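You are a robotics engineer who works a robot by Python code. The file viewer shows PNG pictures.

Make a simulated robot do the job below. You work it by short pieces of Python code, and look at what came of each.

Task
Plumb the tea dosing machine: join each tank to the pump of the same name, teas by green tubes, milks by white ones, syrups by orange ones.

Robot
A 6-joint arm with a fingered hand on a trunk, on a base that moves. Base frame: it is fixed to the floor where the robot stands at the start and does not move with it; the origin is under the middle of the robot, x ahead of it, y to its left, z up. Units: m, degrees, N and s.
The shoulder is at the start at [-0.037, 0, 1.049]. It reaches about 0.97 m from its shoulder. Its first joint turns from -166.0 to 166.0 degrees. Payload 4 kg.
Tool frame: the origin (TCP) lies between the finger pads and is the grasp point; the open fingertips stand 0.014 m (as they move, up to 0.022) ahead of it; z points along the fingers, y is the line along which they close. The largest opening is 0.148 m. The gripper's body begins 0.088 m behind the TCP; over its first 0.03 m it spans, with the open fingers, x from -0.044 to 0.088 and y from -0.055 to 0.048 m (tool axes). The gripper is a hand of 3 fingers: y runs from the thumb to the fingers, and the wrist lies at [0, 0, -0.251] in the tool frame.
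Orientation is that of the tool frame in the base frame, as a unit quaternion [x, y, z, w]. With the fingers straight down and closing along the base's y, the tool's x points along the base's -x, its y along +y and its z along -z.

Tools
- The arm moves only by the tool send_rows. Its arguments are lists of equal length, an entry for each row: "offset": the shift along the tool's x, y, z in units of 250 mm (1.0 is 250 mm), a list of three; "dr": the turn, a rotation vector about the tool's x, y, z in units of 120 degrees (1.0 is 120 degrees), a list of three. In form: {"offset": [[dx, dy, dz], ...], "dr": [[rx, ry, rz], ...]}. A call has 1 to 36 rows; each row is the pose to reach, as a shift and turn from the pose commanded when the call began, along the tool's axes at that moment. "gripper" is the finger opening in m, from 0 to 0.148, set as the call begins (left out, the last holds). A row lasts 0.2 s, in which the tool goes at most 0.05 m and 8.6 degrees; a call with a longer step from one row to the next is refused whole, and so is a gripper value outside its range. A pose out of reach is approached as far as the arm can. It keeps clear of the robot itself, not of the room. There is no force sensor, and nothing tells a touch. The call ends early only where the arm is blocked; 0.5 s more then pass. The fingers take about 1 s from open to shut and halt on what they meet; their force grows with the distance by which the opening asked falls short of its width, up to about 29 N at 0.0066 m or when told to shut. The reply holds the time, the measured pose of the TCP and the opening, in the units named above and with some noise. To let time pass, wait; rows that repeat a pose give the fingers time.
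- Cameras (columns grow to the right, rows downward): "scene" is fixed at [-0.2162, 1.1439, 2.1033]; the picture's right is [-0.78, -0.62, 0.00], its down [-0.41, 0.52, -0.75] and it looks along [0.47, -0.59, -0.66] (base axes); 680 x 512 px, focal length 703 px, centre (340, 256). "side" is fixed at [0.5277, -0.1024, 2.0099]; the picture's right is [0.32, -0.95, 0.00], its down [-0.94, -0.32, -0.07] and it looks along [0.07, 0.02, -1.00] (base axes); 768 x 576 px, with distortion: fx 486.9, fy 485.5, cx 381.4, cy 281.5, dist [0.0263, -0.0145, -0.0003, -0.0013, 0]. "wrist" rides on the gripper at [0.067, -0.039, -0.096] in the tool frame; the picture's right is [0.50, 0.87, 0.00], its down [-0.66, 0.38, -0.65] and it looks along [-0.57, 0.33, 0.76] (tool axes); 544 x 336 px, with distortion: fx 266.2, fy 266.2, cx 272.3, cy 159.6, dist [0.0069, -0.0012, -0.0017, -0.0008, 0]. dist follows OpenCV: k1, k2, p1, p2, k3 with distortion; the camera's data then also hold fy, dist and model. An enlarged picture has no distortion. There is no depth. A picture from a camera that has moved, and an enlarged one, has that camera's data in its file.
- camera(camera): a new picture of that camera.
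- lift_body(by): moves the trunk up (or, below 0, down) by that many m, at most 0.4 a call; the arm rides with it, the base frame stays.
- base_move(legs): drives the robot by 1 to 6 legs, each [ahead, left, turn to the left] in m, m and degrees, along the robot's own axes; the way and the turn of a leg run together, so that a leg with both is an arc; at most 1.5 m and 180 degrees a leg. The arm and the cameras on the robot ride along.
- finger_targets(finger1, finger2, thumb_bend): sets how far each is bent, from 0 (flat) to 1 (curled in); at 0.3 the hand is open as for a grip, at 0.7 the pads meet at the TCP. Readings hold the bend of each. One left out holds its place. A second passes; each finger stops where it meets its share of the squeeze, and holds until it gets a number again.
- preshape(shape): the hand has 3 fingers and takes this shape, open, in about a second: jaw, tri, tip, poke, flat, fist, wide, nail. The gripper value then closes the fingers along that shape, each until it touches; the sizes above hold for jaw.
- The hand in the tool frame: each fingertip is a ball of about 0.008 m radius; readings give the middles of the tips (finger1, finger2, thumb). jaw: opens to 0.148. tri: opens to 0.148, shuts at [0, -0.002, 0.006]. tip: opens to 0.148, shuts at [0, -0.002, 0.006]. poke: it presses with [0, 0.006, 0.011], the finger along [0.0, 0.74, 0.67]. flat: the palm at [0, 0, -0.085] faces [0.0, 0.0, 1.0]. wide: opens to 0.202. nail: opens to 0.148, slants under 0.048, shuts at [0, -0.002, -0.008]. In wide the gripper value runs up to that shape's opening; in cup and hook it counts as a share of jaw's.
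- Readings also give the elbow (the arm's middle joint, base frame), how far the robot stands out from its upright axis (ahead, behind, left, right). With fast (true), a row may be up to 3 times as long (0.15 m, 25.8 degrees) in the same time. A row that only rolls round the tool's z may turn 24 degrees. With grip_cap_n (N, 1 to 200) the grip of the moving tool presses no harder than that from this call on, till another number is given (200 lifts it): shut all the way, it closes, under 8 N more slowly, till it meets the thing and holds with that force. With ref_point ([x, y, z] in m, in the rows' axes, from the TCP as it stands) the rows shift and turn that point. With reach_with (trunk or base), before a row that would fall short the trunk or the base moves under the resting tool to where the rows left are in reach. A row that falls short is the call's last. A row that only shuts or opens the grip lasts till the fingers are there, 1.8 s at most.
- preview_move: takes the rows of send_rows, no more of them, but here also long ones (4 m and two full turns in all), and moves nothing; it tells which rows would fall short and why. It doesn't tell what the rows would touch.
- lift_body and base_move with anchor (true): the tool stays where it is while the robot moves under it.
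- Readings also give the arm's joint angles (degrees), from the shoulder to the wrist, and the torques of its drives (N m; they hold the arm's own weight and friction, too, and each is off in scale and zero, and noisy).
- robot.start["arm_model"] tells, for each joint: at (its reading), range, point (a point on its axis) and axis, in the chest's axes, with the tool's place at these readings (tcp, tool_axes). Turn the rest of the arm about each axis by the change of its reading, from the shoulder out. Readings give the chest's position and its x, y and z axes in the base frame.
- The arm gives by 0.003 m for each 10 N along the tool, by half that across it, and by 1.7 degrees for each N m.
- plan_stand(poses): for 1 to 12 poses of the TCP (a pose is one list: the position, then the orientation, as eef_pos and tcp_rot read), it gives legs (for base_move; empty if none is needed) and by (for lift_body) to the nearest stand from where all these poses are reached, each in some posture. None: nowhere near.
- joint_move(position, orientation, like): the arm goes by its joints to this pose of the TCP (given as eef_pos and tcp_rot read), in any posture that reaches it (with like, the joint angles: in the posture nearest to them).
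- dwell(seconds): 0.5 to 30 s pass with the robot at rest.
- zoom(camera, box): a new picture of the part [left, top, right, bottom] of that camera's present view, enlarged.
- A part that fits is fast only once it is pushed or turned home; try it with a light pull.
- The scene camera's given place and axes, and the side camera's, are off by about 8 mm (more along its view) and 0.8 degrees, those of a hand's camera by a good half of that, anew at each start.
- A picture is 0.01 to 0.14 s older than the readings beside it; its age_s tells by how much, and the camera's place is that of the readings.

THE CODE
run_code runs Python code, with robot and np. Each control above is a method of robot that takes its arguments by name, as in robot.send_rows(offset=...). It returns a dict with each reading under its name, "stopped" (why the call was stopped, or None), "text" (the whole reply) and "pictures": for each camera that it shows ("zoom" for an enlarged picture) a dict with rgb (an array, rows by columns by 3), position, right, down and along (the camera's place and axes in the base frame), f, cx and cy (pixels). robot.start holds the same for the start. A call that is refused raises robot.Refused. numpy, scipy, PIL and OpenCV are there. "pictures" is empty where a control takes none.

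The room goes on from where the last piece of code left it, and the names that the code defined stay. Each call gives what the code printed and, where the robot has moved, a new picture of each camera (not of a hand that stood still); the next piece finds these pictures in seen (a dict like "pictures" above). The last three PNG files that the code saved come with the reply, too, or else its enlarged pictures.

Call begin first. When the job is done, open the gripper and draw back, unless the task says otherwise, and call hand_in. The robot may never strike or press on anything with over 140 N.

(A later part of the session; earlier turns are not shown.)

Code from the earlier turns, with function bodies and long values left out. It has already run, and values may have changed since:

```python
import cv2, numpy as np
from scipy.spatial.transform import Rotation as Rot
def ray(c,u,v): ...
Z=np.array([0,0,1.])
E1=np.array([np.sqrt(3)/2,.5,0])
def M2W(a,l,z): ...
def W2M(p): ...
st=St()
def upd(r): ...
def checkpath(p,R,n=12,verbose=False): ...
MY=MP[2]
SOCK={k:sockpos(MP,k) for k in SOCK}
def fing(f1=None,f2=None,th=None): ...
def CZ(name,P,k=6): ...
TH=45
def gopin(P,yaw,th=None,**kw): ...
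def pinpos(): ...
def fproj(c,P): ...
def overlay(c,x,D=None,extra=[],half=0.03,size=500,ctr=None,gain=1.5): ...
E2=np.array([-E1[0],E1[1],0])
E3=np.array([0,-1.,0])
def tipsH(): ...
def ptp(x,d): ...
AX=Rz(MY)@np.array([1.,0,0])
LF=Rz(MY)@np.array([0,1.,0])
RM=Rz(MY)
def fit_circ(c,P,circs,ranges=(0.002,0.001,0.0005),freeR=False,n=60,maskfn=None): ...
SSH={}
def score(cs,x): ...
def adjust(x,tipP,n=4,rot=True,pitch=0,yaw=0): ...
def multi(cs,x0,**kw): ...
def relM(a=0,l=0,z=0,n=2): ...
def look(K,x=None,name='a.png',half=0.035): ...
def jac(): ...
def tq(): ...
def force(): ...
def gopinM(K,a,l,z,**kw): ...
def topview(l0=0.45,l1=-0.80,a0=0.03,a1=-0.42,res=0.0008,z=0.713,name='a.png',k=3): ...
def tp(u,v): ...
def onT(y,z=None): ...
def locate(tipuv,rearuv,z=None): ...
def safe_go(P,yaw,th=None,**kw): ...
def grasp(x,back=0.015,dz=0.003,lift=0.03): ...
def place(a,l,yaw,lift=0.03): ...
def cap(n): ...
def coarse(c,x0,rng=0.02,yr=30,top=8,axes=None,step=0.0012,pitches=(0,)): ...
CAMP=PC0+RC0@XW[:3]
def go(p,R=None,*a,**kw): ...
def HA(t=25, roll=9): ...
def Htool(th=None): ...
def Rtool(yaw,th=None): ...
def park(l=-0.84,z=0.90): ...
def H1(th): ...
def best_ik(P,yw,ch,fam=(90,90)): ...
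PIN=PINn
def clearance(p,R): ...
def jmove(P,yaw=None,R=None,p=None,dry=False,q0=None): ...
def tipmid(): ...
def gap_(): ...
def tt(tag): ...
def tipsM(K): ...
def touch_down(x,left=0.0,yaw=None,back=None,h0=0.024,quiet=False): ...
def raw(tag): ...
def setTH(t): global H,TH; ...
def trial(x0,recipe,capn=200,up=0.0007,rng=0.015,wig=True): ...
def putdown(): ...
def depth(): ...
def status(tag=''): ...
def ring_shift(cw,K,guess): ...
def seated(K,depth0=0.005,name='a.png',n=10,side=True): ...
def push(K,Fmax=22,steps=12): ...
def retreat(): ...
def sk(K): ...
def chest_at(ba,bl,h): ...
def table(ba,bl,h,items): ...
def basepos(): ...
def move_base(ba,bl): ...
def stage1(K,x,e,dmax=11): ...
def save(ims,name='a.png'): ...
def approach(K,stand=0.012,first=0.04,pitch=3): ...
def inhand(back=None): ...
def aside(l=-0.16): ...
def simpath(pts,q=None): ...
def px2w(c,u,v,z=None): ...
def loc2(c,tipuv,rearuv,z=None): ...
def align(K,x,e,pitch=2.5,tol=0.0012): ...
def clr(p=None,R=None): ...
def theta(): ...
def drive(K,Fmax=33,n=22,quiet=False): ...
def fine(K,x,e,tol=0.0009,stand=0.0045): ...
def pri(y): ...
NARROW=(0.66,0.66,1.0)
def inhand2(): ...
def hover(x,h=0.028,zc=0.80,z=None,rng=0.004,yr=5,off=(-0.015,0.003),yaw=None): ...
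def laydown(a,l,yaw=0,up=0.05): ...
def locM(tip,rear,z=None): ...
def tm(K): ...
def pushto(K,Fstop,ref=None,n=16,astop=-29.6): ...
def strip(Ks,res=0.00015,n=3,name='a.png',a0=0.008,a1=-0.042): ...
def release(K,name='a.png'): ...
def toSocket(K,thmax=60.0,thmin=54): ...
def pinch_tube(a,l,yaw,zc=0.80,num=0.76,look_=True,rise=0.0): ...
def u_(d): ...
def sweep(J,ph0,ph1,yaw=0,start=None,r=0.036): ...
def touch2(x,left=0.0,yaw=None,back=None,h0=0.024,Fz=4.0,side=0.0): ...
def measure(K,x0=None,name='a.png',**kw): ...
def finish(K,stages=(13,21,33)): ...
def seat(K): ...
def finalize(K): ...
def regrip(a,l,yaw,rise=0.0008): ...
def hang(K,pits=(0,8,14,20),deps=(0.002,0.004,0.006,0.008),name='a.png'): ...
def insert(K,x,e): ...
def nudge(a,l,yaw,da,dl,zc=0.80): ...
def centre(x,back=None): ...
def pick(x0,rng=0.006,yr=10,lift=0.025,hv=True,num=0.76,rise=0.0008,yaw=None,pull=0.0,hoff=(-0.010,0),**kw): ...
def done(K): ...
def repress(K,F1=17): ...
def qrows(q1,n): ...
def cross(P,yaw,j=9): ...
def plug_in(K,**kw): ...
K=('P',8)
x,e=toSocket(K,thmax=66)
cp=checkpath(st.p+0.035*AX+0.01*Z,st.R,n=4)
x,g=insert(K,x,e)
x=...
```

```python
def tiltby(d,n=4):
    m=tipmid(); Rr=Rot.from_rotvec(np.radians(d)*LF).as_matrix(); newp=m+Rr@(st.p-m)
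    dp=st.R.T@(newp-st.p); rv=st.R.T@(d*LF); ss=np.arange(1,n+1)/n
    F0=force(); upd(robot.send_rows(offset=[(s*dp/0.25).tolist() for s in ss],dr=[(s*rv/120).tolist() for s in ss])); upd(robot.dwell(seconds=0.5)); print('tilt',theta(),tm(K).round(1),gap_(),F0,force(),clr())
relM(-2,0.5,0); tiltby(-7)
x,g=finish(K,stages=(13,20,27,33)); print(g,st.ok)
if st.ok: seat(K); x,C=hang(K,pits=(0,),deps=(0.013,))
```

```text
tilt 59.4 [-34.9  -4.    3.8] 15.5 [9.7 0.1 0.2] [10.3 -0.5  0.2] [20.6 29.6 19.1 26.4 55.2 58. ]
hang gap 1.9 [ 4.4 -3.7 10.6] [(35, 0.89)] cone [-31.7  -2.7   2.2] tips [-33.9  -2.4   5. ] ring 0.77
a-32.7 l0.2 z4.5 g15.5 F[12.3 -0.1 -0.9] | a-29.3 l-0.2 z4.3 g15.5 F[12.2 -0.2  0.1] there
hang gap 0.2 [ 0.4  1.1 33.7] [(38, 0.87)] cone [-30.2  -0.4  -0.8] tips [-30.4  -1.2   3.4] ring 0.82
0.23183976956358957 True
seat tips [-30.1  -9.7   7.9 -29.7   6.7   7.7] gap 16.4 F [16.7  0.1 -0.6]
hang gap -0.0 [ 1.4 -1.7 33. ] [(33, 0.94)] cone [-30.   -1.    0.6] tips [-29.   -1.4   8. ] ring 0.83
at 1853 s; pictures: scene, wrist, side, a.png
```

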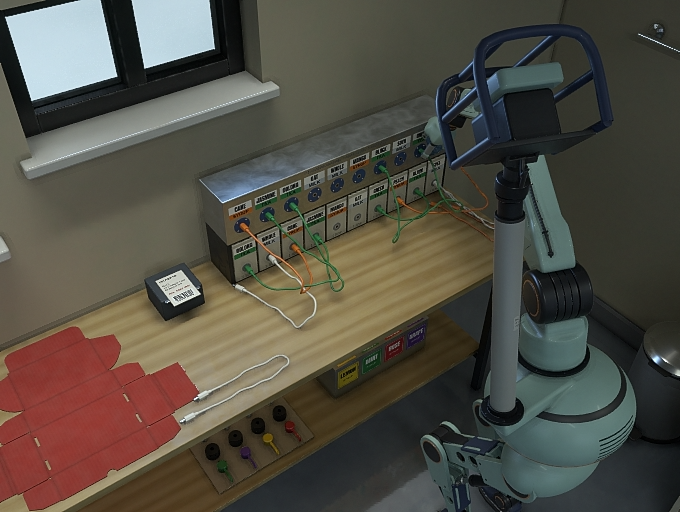

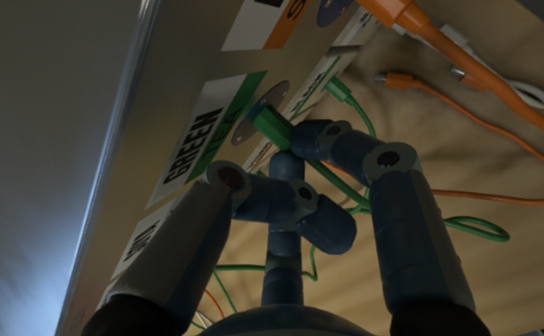

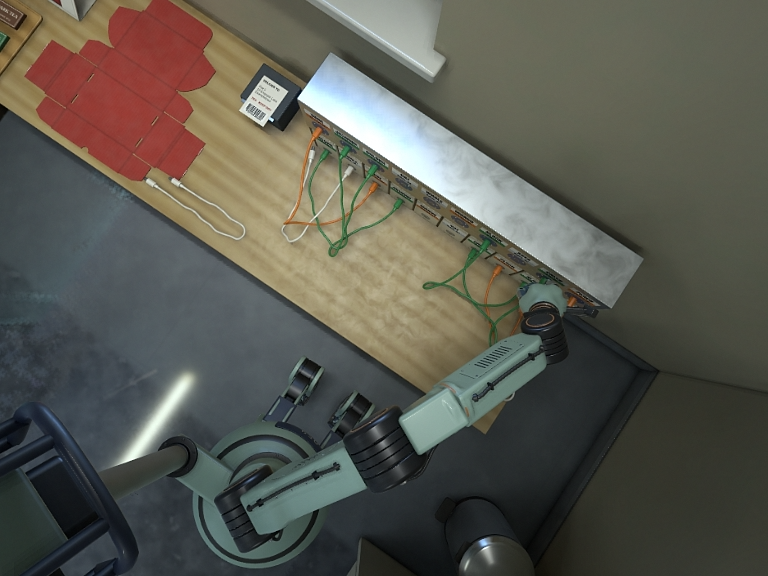

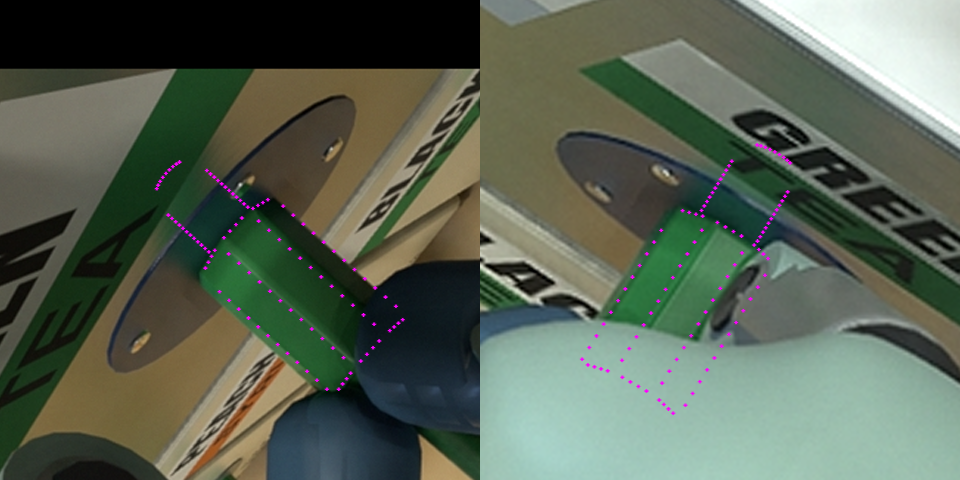

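```python
done(K); gopin(M2W(-0.16,-0.63,0.98),MY); gopin(M2W(-0.30,-0.60,0.98),MY+10)
topview(-0.36,-0.82,0.06,-0.36,0.0005,name='a.png'); strip([('P',6),('P',8),('P',9),('T',6),('T',7),('T',8),('T',9)],name='b.png');
```

```text
pull tips [-37.   -7.7  10.9 -37.1   4.6  10.5] gap 12.3 F [ 0.2 -0.1 -2.1]
('P', 8) gap mm 0.4 yaw -0.1 pitch 2.3 roll 8.9 [(29, 0.76), (39, 0.82)] ring 0.85 [ 0.2 -1.7 -0.6]
at 1866 s; pictures: scene, wrist, side, a.png, b.png
```

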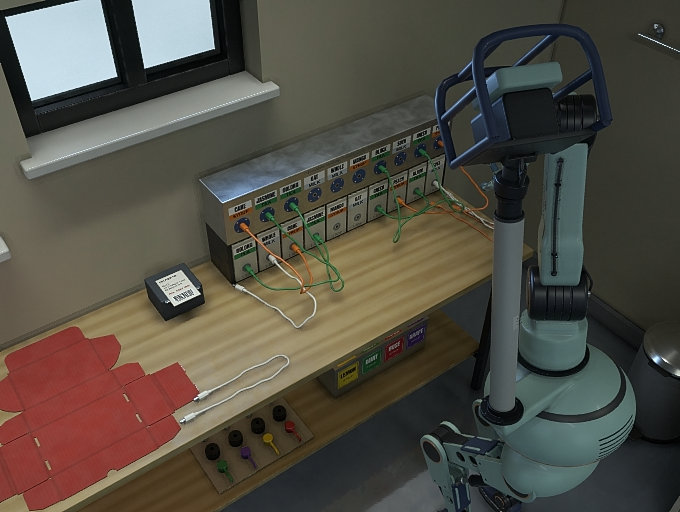

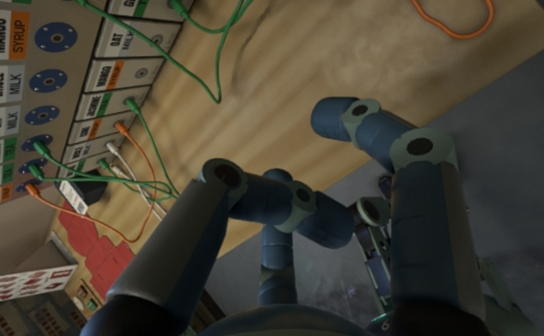

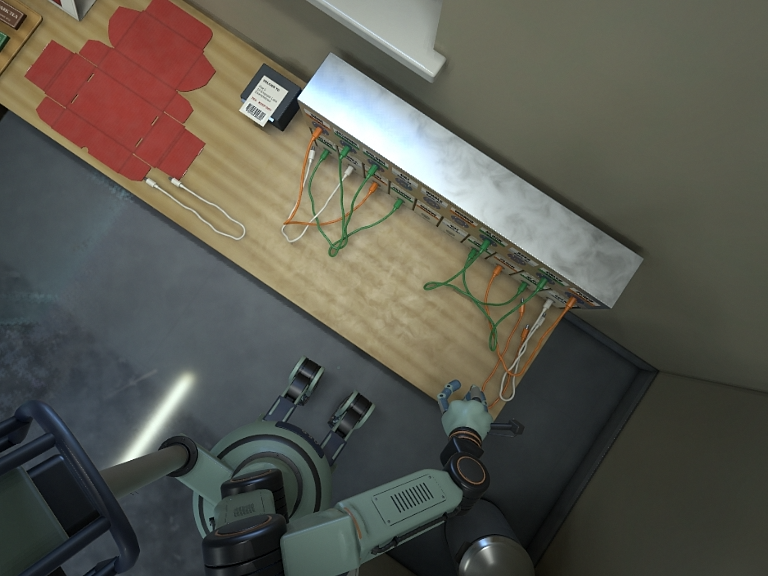

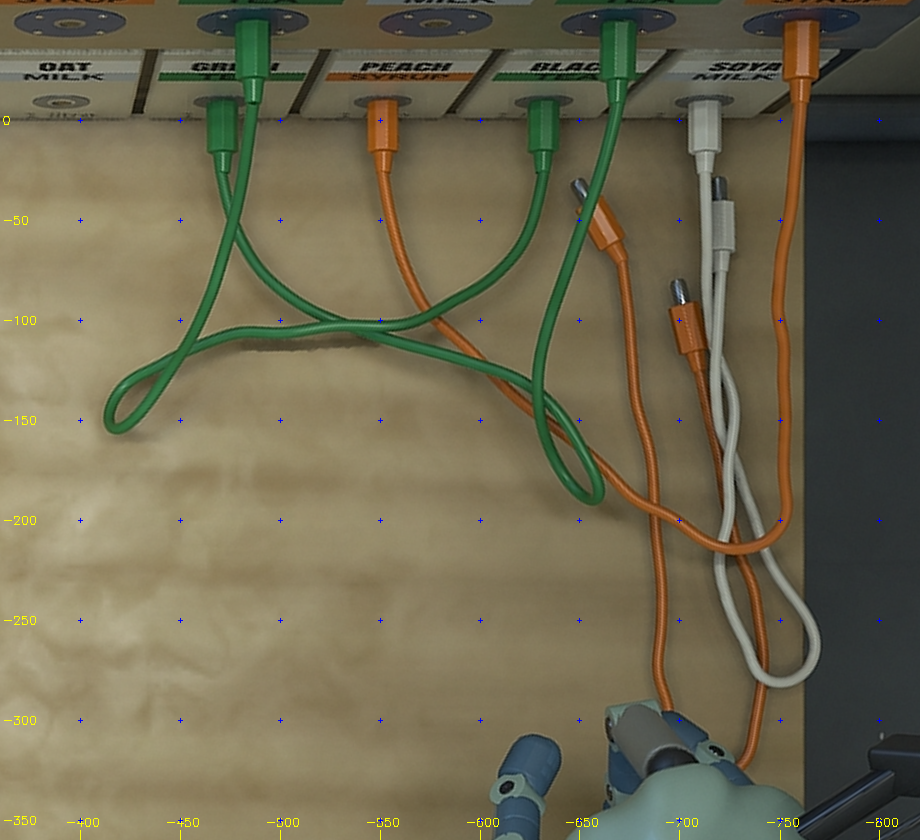

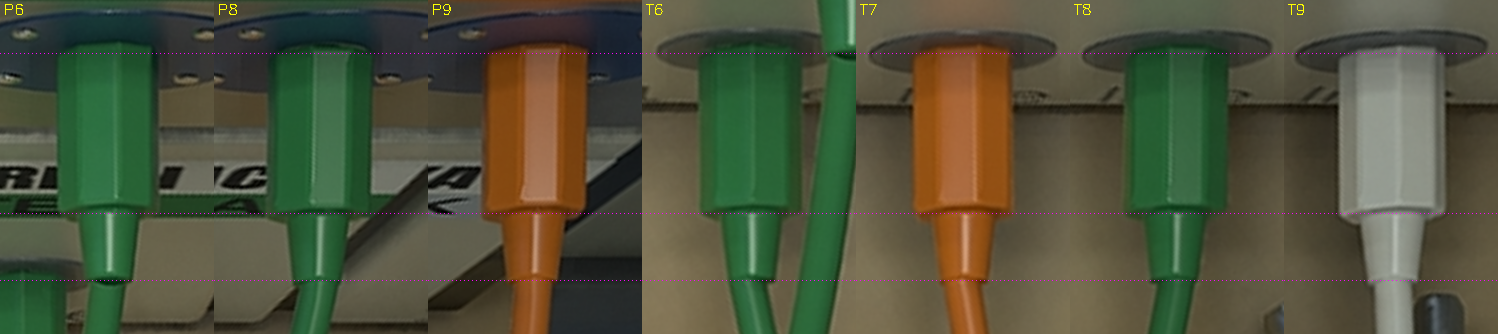

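```python
gopin(M2W(-0.12,-0.624,0.97),MY); K=('P',8); repress(K)
```

```text
('P', 8) gap mm 0.2 yaw 0.5 pitch 4.9 roll 9.5 [(33, 0.39), (36, 0.81)] ring 0.6 [-0.3 -0.7 -0.6]
[-30.0902  -0.2127  -2.5657]
regrip [ 3.6 -9.4  6.3  4.8  9.7  6. ] gap 19.1 [0.71, 0.71, 1.0]
a-30.7 l-1.2 z1.2 g18.7 F[ 4.1  0.4 -0.6] | a-30.6 l0.1 z1.9 g17.9 F[ 6.6  1.1 -1.1] | a-30.5 l-1.8 z0.4 g18.0 F[ 9.5  0.8 -1.5] | a-28.4 l-0.2 z0.9 g17.3 F[11.9  1.2 -2.9] | a-28.2 l-0.8 z-0.3 g17.2 F[13.2  1.2 -3.1] | a-27.0 l-1.3 z0.5 g17.3 F[16.3  1.6 -3.1] | a-27.6 l-1.2 z0.8 g16.5 F[19.7  1.9 -4.2] force
seat tips [-28.1 -10.9   1.3 -27.4   6.3   1. ] gap 17.2 F [20.3  0.9 -0.5]
hang gap -0.1 [ 0.9 -1.2  6.5] [(35, 0.83)] cone [-29.9  -0.5   1.1] tips [-27.4  -0.5   2.3] ring 0.83
at 1882 s; pictures: scene, wrist, side, a.png
```

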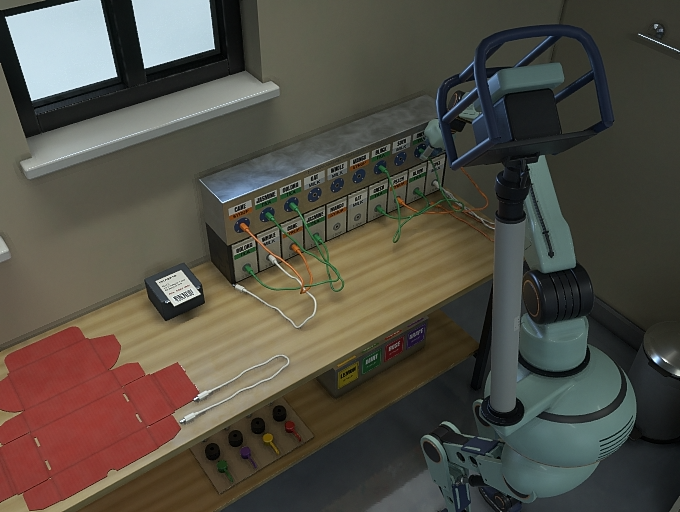

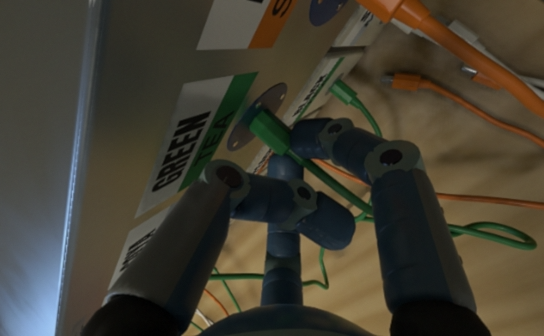

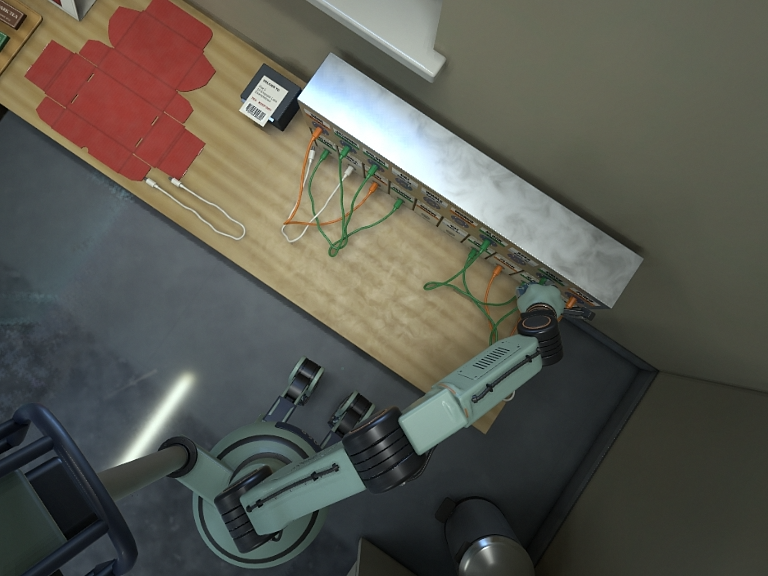

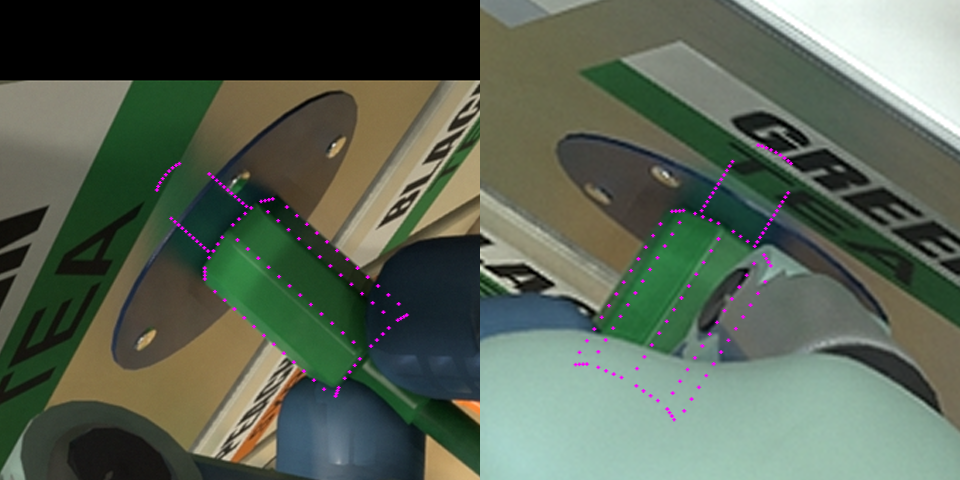

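```python
done(K); gopin(M2W(-0.16,-0.63,0.98),MY); gopin(M2W(-0.28,-0.74,0.93),MY)
c1=CZ('scene',M2W(-0.12,-0.70,0.78),4.5); c2=CZ('wrist',M2W(-0.12,-0.70,0.76),1.5); save([c1['rgb']],'b.png'); save([c2['rgb']],'c.png')
topview(-0.60,-0.82,0.06,-0.30,0.0004,name='a.png');
```

```text
pull tips [-29.4  -8.7   5.6 -29.1   9.7   6. ] gap 18.4 F [-3.4 -2.1  2.8]
('P', 8) gap mm 0.5 yaw 1.7 pitch 1.2 roll -36.0 [(29, 0.45), (40, 0.75)] ring 0.58 [-0.3 -1.1 -0.8]
at 1893 s; pictures: scene, wrist, side, b.png, c.png, a.png
```

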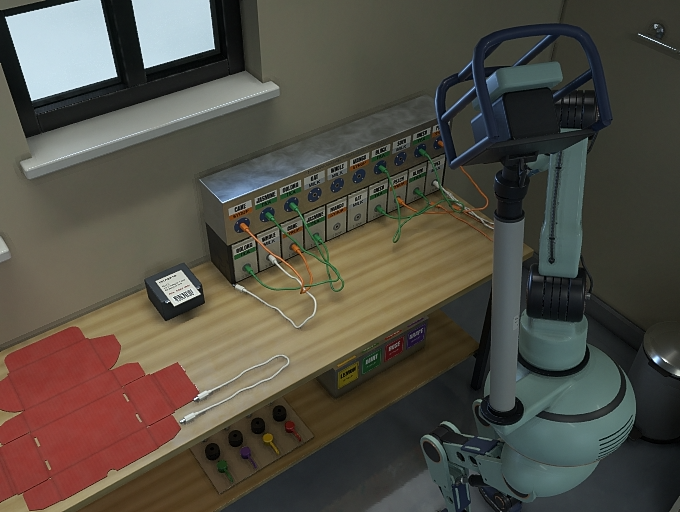

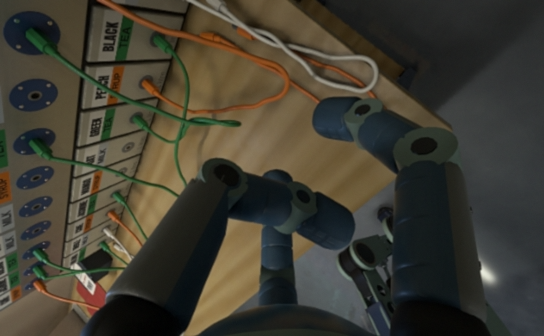

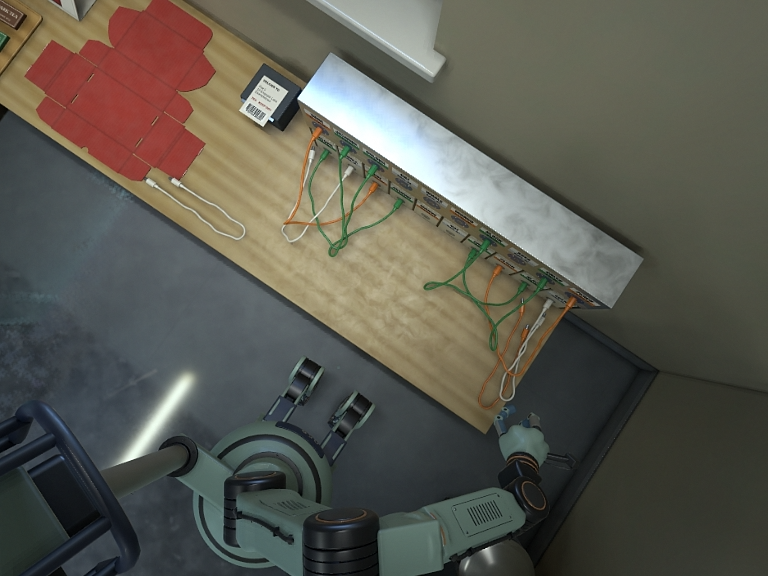

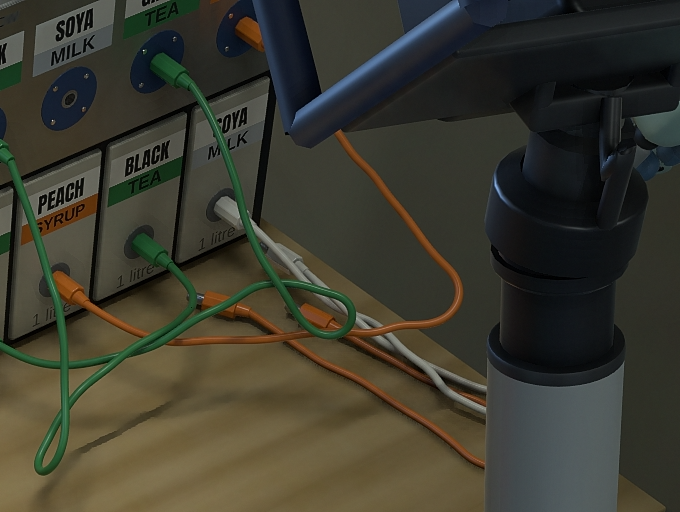

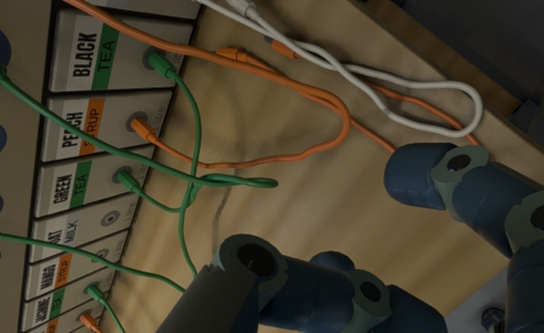

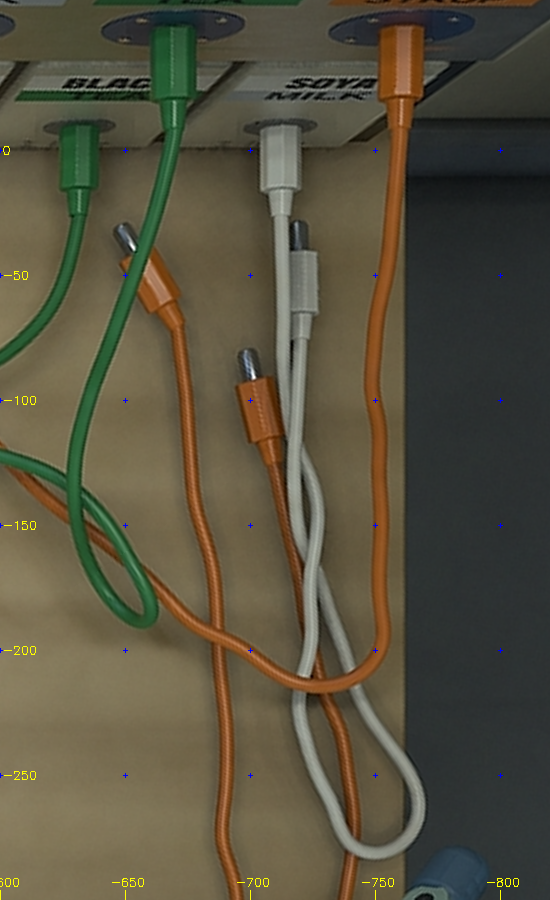

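```python
c=robot.camera(camera='side')['pictures']['side']
for uv in [(655,372),(600,465),(545,550),(565,318)]:
    try: print(uv,W2M(px2w(c,*uv,0.0)))
    except Exception as e: print(e); print(uv,W2M(px2w(c,uv,0.0)))
x=locM((-29,-719),(-64,-721)); xw=x.copy()
simpath([(-0.2,-0.81,0.88,0),(-0.085,-0.81,0.80,0),(-0.085,-0.81,0.741,0),(-0.082,-0.73,0.741,0),(-0.072,-0.72,0.713,0)])
cz=CZ('side',M2W(-0.12,-0.72,0.72),6); save([cz['rgb']],'b.png'); save(st.ims)
```

```text
(655, 372) [ 0.161  -1.4061  0.    ]
(600, 465) [-0.2771 -1.4203  0.    ]
(545, 550) [-0.6774 -1.4164  0.    ]
(565, 318) [ 0.1403 -0.9871  0.    ]
side [-0.0416 -0.7191  0.713 ] [ 0.4 -1.7 21. ] [(69, 0.59, 0.59)]
(-0.2, -0.81, 0.88, 0) [49. 37. 82. 52. 42. 97.] 0.0 min|J6| 41 clear 0.189
(-0.085, -0.81, 0.8, 0) [ 41.  56.  56.  43.  41. 112.] 0.0 min|J6| 40 clear 0.074
(-0.085, -0.81, 0.741, 0) [ 40.  62.  54.  47.  38. 108.] 0.0 min|J6| 38 clear 0.074
(-0.082, -0.73, 0.741, 0) [ 35.  53.  71.  55.  29. 102.] 0.0 min|J6| 29 clear 0.071
(-0.072, -0.72, 0.713, 0) [ 33.  57.  69.  57.  27. 101.] 0.0 min|J6| 27 clear 0.061
at 1893 s; pictures: b.png, a.png
```

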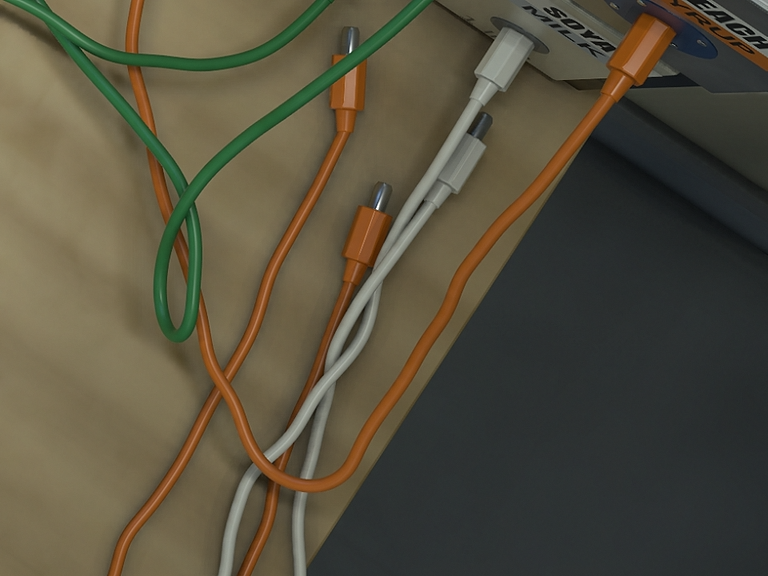

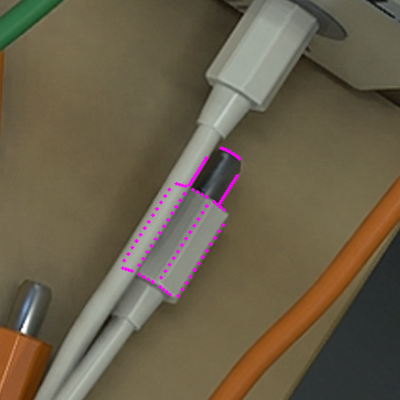

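```python
gopin(M2W(-0.22,-0.815,0.90),MY); fing(*NARROW)
gopin(M2W(-0.085,-0.815,0.80),MY); gopin(M2W(-0.085,-0.815,0.745),MY,step=0.015); st.t0=tq()
gopin(M2W(-0.085,-0.74,0.745),MY,step=0.008); upd(robot.dwell(seconds=0.5)); print(force())
cw=CZ('wrist',M2W(-0.06,-0.72,0.715),2.2); save([cw['rgb']],'b.png')
cw=CZ('wrist',ptp(xw,[-0.005,0,0]),4)
x1,q_=multi([cw],xw,prior=lambda y:onT(y,None),starts=coarse(cw,xw,0.005,8)+[xw]); print('wrist',W2M(x1[:3]),(x1[3:]-[MY,0,0]).round(1),q_)
save([overlay(cw,x1,size=400)])
```

```text
[ 0.6  0.4 -2. ]
wrist [-0.0466 -0.7246  0.713 ] [-2.2 -0.2 26.1] [(66, 0.36, 0.17)]
at 1901 s; pictures: scene, wrist, side, b.png, a.png
```

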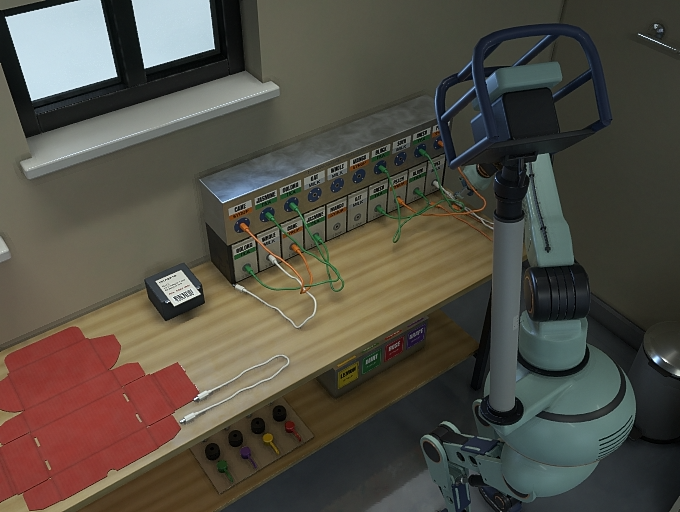

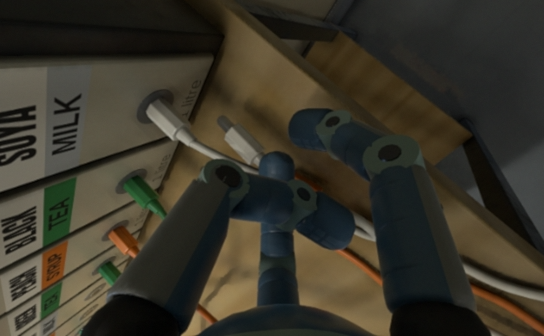

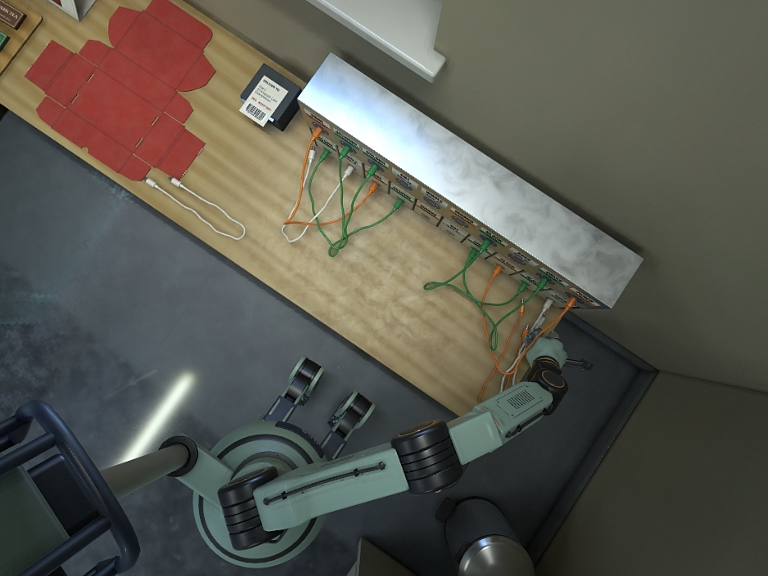

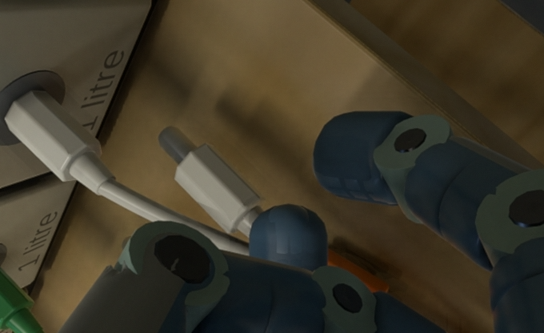

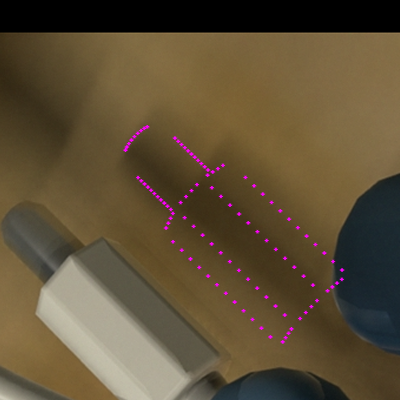

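```python
cw=CZ('wrist',M2W(-0.05,-0.715,0.73),3.2); cs=CZ('side',M2W(-0.05,-0.72,0.72),6)
cs['position']=cs['position']+SSH[('T',9)]
o=cs['position']; best=None
for z in (0.722,0.728,0.734,0.740,0.746):
    d=xw[:3]-o; P=o+d*(z-o[2])/d[2]
    for pit in (0,10,20):
        y=np.r_[P,MY,pit,20]; y,q_=multi([cw,cs],y,prior=lambda y:[0.0],starts=[y]); sc=sum(a*b*c for a,b,c in q_)
        if best is None or sc>best[0]: best=(sc,y,q_)
_,y,q_=best; print(W2M(y[:3]),(y[3:]-[MY,0,0]).round(1),q_,'cone',W2M(ptp(y,[-0.03,0,0]))); xw2=y.copy()
save([overlay(c,y,size=500,half=0.05) for c in (cw,cs)])
```

```text
[-0.0456 -0.7136  0.7336] [-0.4 -5.1 29.6] [(65, 0.52, 0.4), (69, 0.58, 0.55)] cone [-0.0755 -0.7134  0.7363]
at 1901 s; pictures: a.png
```

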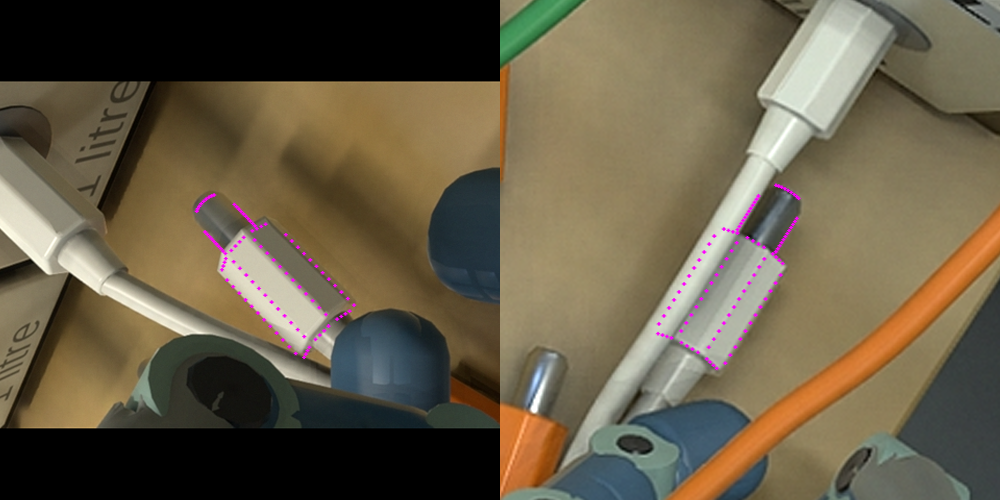

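```python
gopin(M2W(-0.10,-0.745,0.765),MY,step=0.008); upd(robot.dwell(seconds=0.5))
cw=CZ('wrist',M2W(-0.06,-0.712,0.738),3.2); w,qc=ring_shift(CZ('wrist',SOCK[('T',9)]-0.014*AX,3.3),('T',9),np.zeros(3)); print(RM.T@w*1000,qc)
cs=CZ('side',M2W(-0.07,-0.715,0.73),8); cs['position']=cs['position']+SSH[('T',9)]
save([cv2.resize(cw['rgb'],None,fx=2,fy=2,interpolation=cv2.INTER_CUBIC)],'a.png'); save([cs['rgb']],'b.png')
```

```text
[-1.1851  0.715  -0.4096] 0.5
at 1903 s; pictures: scene, wrist, side, a.png, b.png
```

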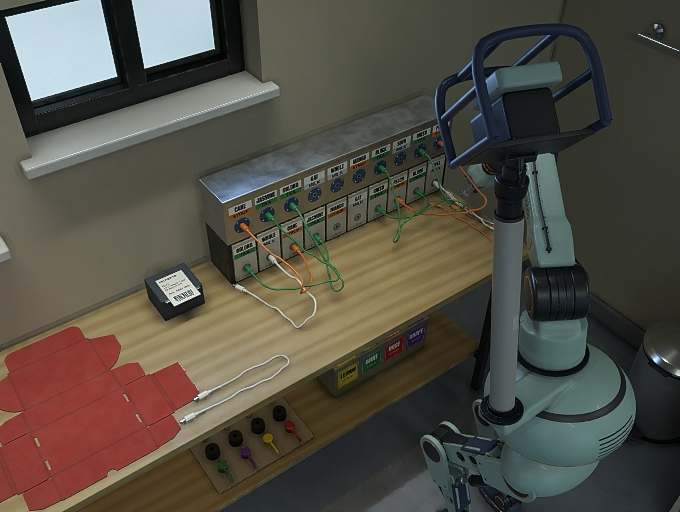

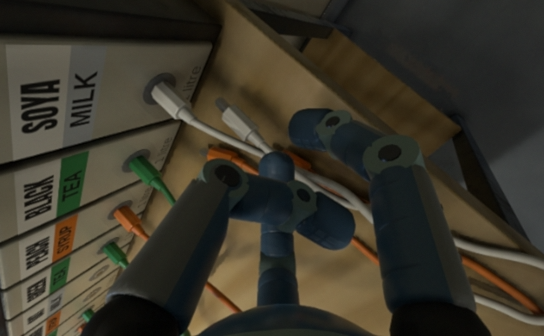

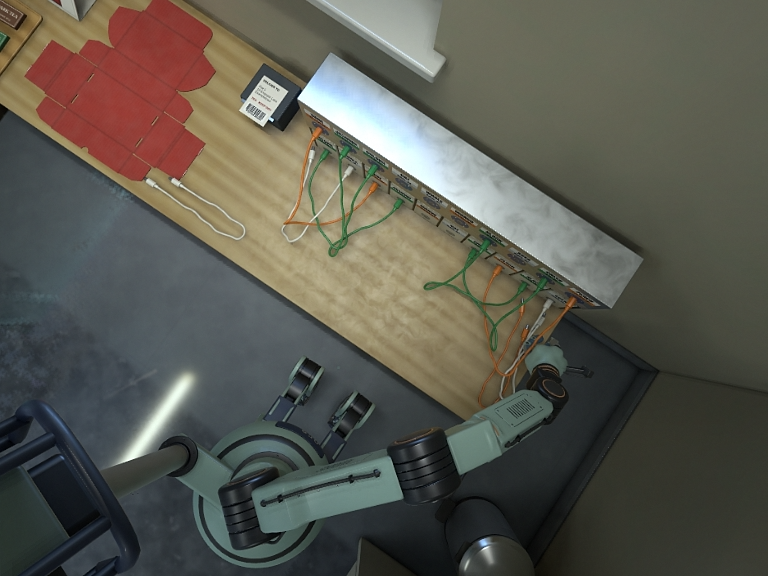

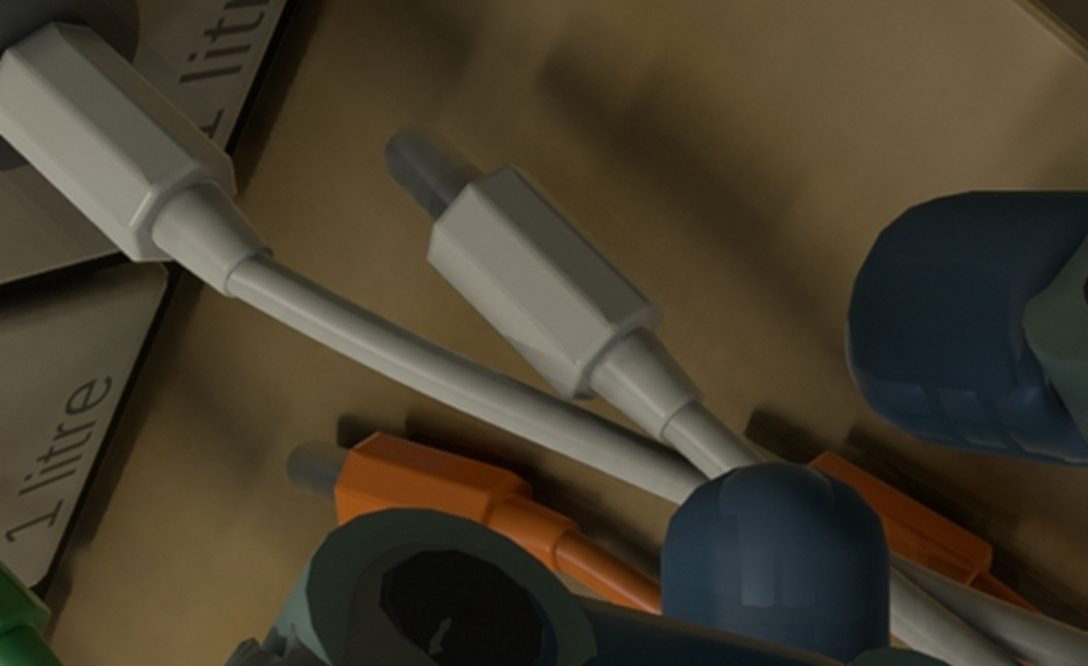

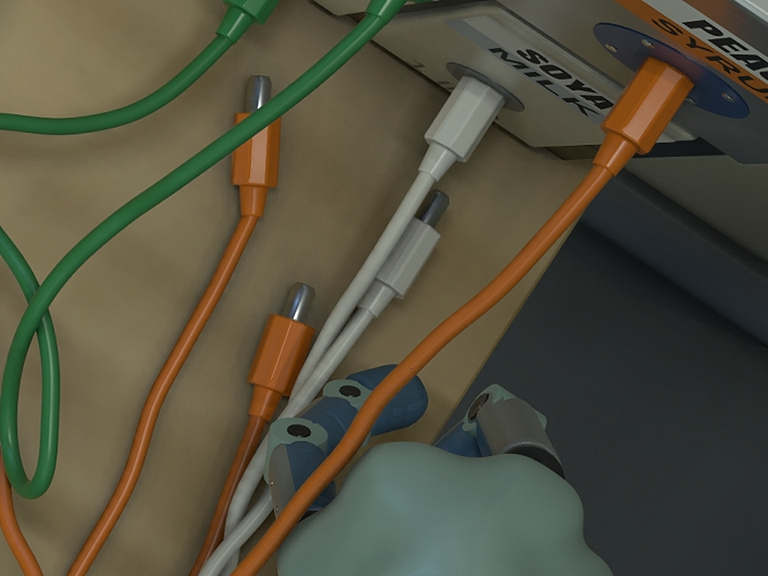

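```python
cw2=dict(cw); cw2['position']=cw['position']+w
def tri(c1,p1,c2,p2):
    o1,d1=ray(c1,*p1); o2,d2=ray(c2,*p2); t=np.linalg.lstsq(np.c_[d1,-d2],o2-o1,rcond=None)[0]; A=o1+t[0]*d1; B=o2+t[1]*d2
    return (A+B)/2,np.linalg.norm(A-B)
for nm,p1,p2 in [('tip',(408,150),(440,193)),('joint',(683,420),(367,311)),('T9joint',(245,273),(428,177))]:
    P,e=tri(cw2,np.array(p1)/2,cs,p2); print(nm,(W2M(P)*1000).round(1),round(e*1000,1))
curve=np.array([(428,177),(400,221),(370,268),(345,306),(320,352),(298,395)],float)
cv=np.vstack([np.linspace(curve[i],curve[i+1],12) for i in range(5)])
for p1 in [(350,335),(450,380),(550,425),(680,478)]:
    P,e=min((tri(cw2,np.array(p1)/2,cs,p2) for p2 in cv),key=lambda t:t[1]); print((W2M(P)*1000).round(1),round(e*1000,1))
print(W2M(SOCK[('T',9)])*1000)
```

```text
tip [ -33.1 -713.2  731.8] 1.1
joint [ -79.5 -713.6  735.1] 0.9
T9joint [ -34.7 -701.3  753.9] 0.1
[ -47.8 -702.5  750.7] 0.4
[ -58.4 -703.8  746. ] 0.2
[ -69.2 -705.2  741.3] 0.2
[ -83.2 -707.1  734.5] 0.2
[  -0.     -700.93    753.4571]
at 1903 s; pictures: none, as the robot has not moved
```

```python
def gL(a,l,z,step=0.004):
    t=tipsH()[1]; gopin(M2W(a/1000,(l-t[1])/1000,z/1000)-w,MY,step=step)
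def peek(P=None,k=2.6):
    return CZ('wrist',M2W(-0.06,-0.712,0.738) if P is None else P,k)['rgb']
print(tipsH())
gL(-70,-728,762,0.008); gL(-56,-722,752.5); ims=[peek()]; st.t0=tq()
gL(-56,-703,751.5,0.003); upd(robot.dwell(seconds=0.5)); ims.append(peek()); print(force())
cs=CZ('side',M2W(-0.07,-0.715,0.73),8); save(ims,'a.png'); save([cs['rgb']],'b.png')
```

```text
[[  0.9 -13.3   0.2]
 [  0.8  12.6   0.6]
 [-40.5  -0.2  26.7]]
[ 0.   1.  -0.3]
at 1908 s; pictures: scene, wrist, side, a.png, b.png
```

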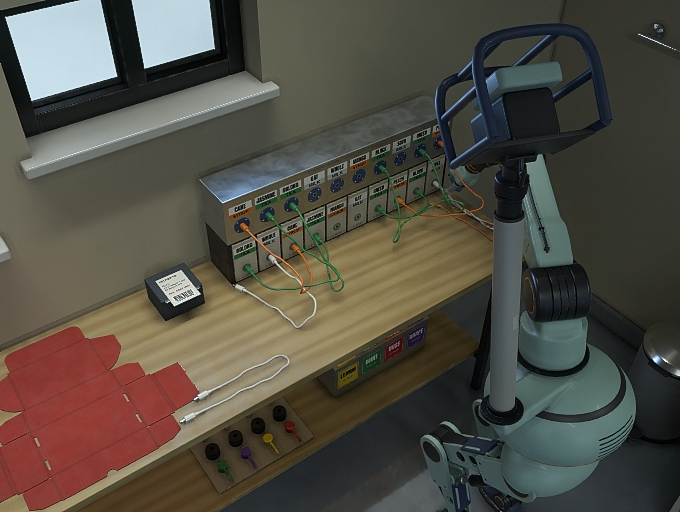

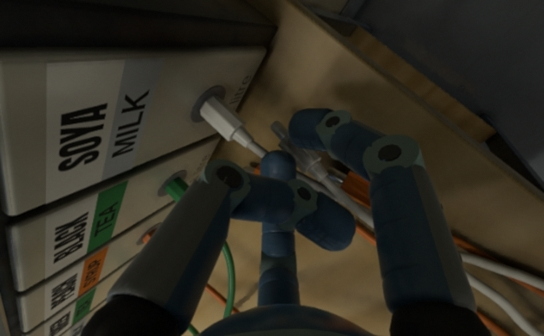

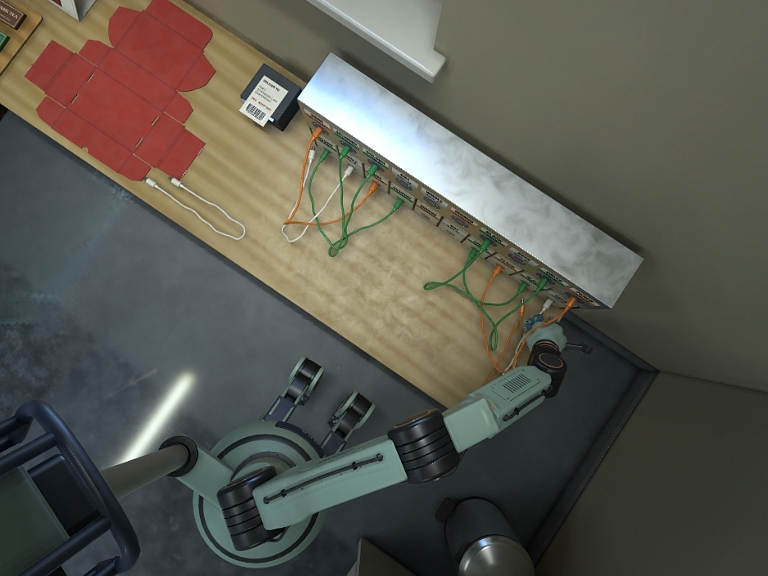

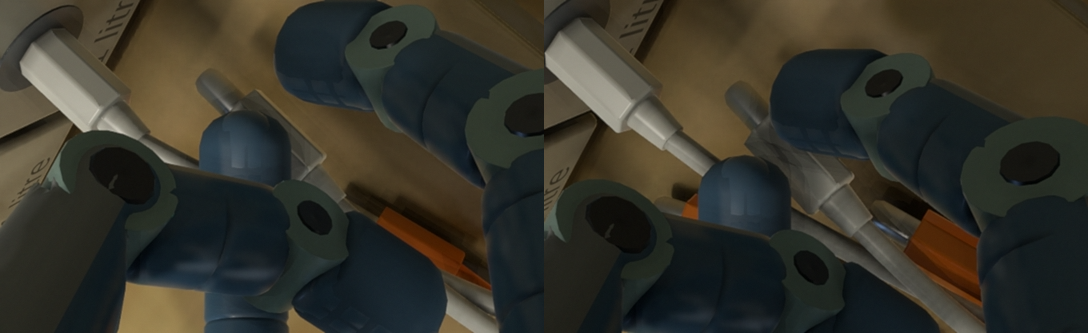

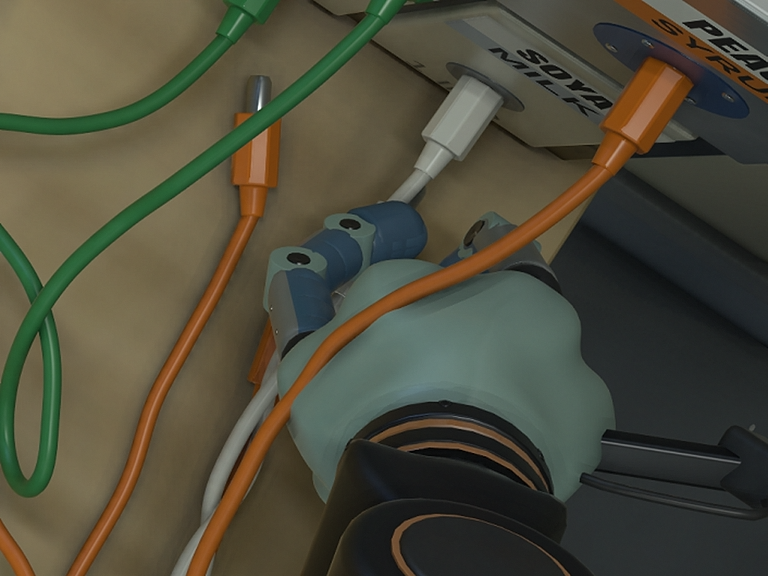

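```python
cw=CZ('wrist',M2W(-0.06,-0.708,0.735),3.6); cw['position']=cw['position']+w
im=np.clip(cw['rgb'].astype(float)*1.8,0,255).astype(np.uint8); im=cv2.resize(im,None,fx=2,fy=2,interpolation=cv2.INTER_CUBIC)
for l in (-700,-705,-710,-715):
    for a,z in ((-33,732),(-46,733),(-70,734.5),(-80,735)):
        u=fproj(cw,M2W(a/1000,l/1000,z/1000)[None])[0]*2; cv2.circle(im,(int(u[0]),int(u[1])),3,(255,0,255),-1)
        if a==-33: cv2.putText(im,str(l),(int(u[0])-45,int(u[1])),0,0.5,(255,255,0),1)
save([im])
```

```text
at 1908 s; pictures: a.png
```

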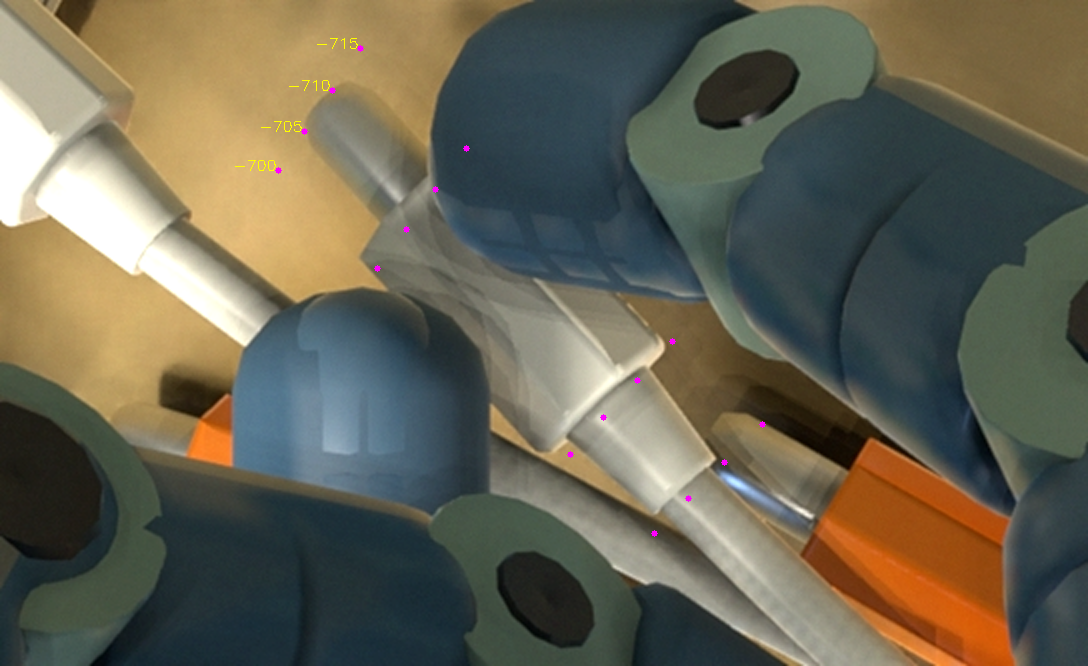

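```python
def grid(l0=-700,zz=0):
    cw=CZ('wrist',M2W(-0.06,l0/1000-0.005,0.735),3.4); cw['position']=cw['position']+w
    im=np.clip(cw['rgb'].astype(float)*1.7,0,255).astype(np.uint8)
    for l in (l0+5,l0,l0-5,l0-10):
        for a,z in ((-33,732),(-46,733),(-70,734.5),(-80,735)):
            u=fproj(cw,M2W(a/1000,l/1000,(z+zz)/1000)[None])[0]; cv2.circle(im,(int(u[0]),int(u[1])),2,(255,0,255),-1)
            if a==-33: cv2.putText(im,str(l),(int(u[0])-40,int(u[1])),0,0.4,(255,255,0),1)
    return im
gL(-59,-697,748,0.003); ims=[grid()]; print(force())
gL(-66,-695,741,0.003); ims.append(grid()); print(force())
cs=CZ('side',M2W(-0.07,-0.715,0.73),8); save(ims,'a.png'); save([cs['rgb']],'b.png')
```

```text
[-0.8  1.7 -2.4]
[-2.1  1.  -1.9]
at 1911 s; pictures: scene, wrist, side, a.png, b.png
```

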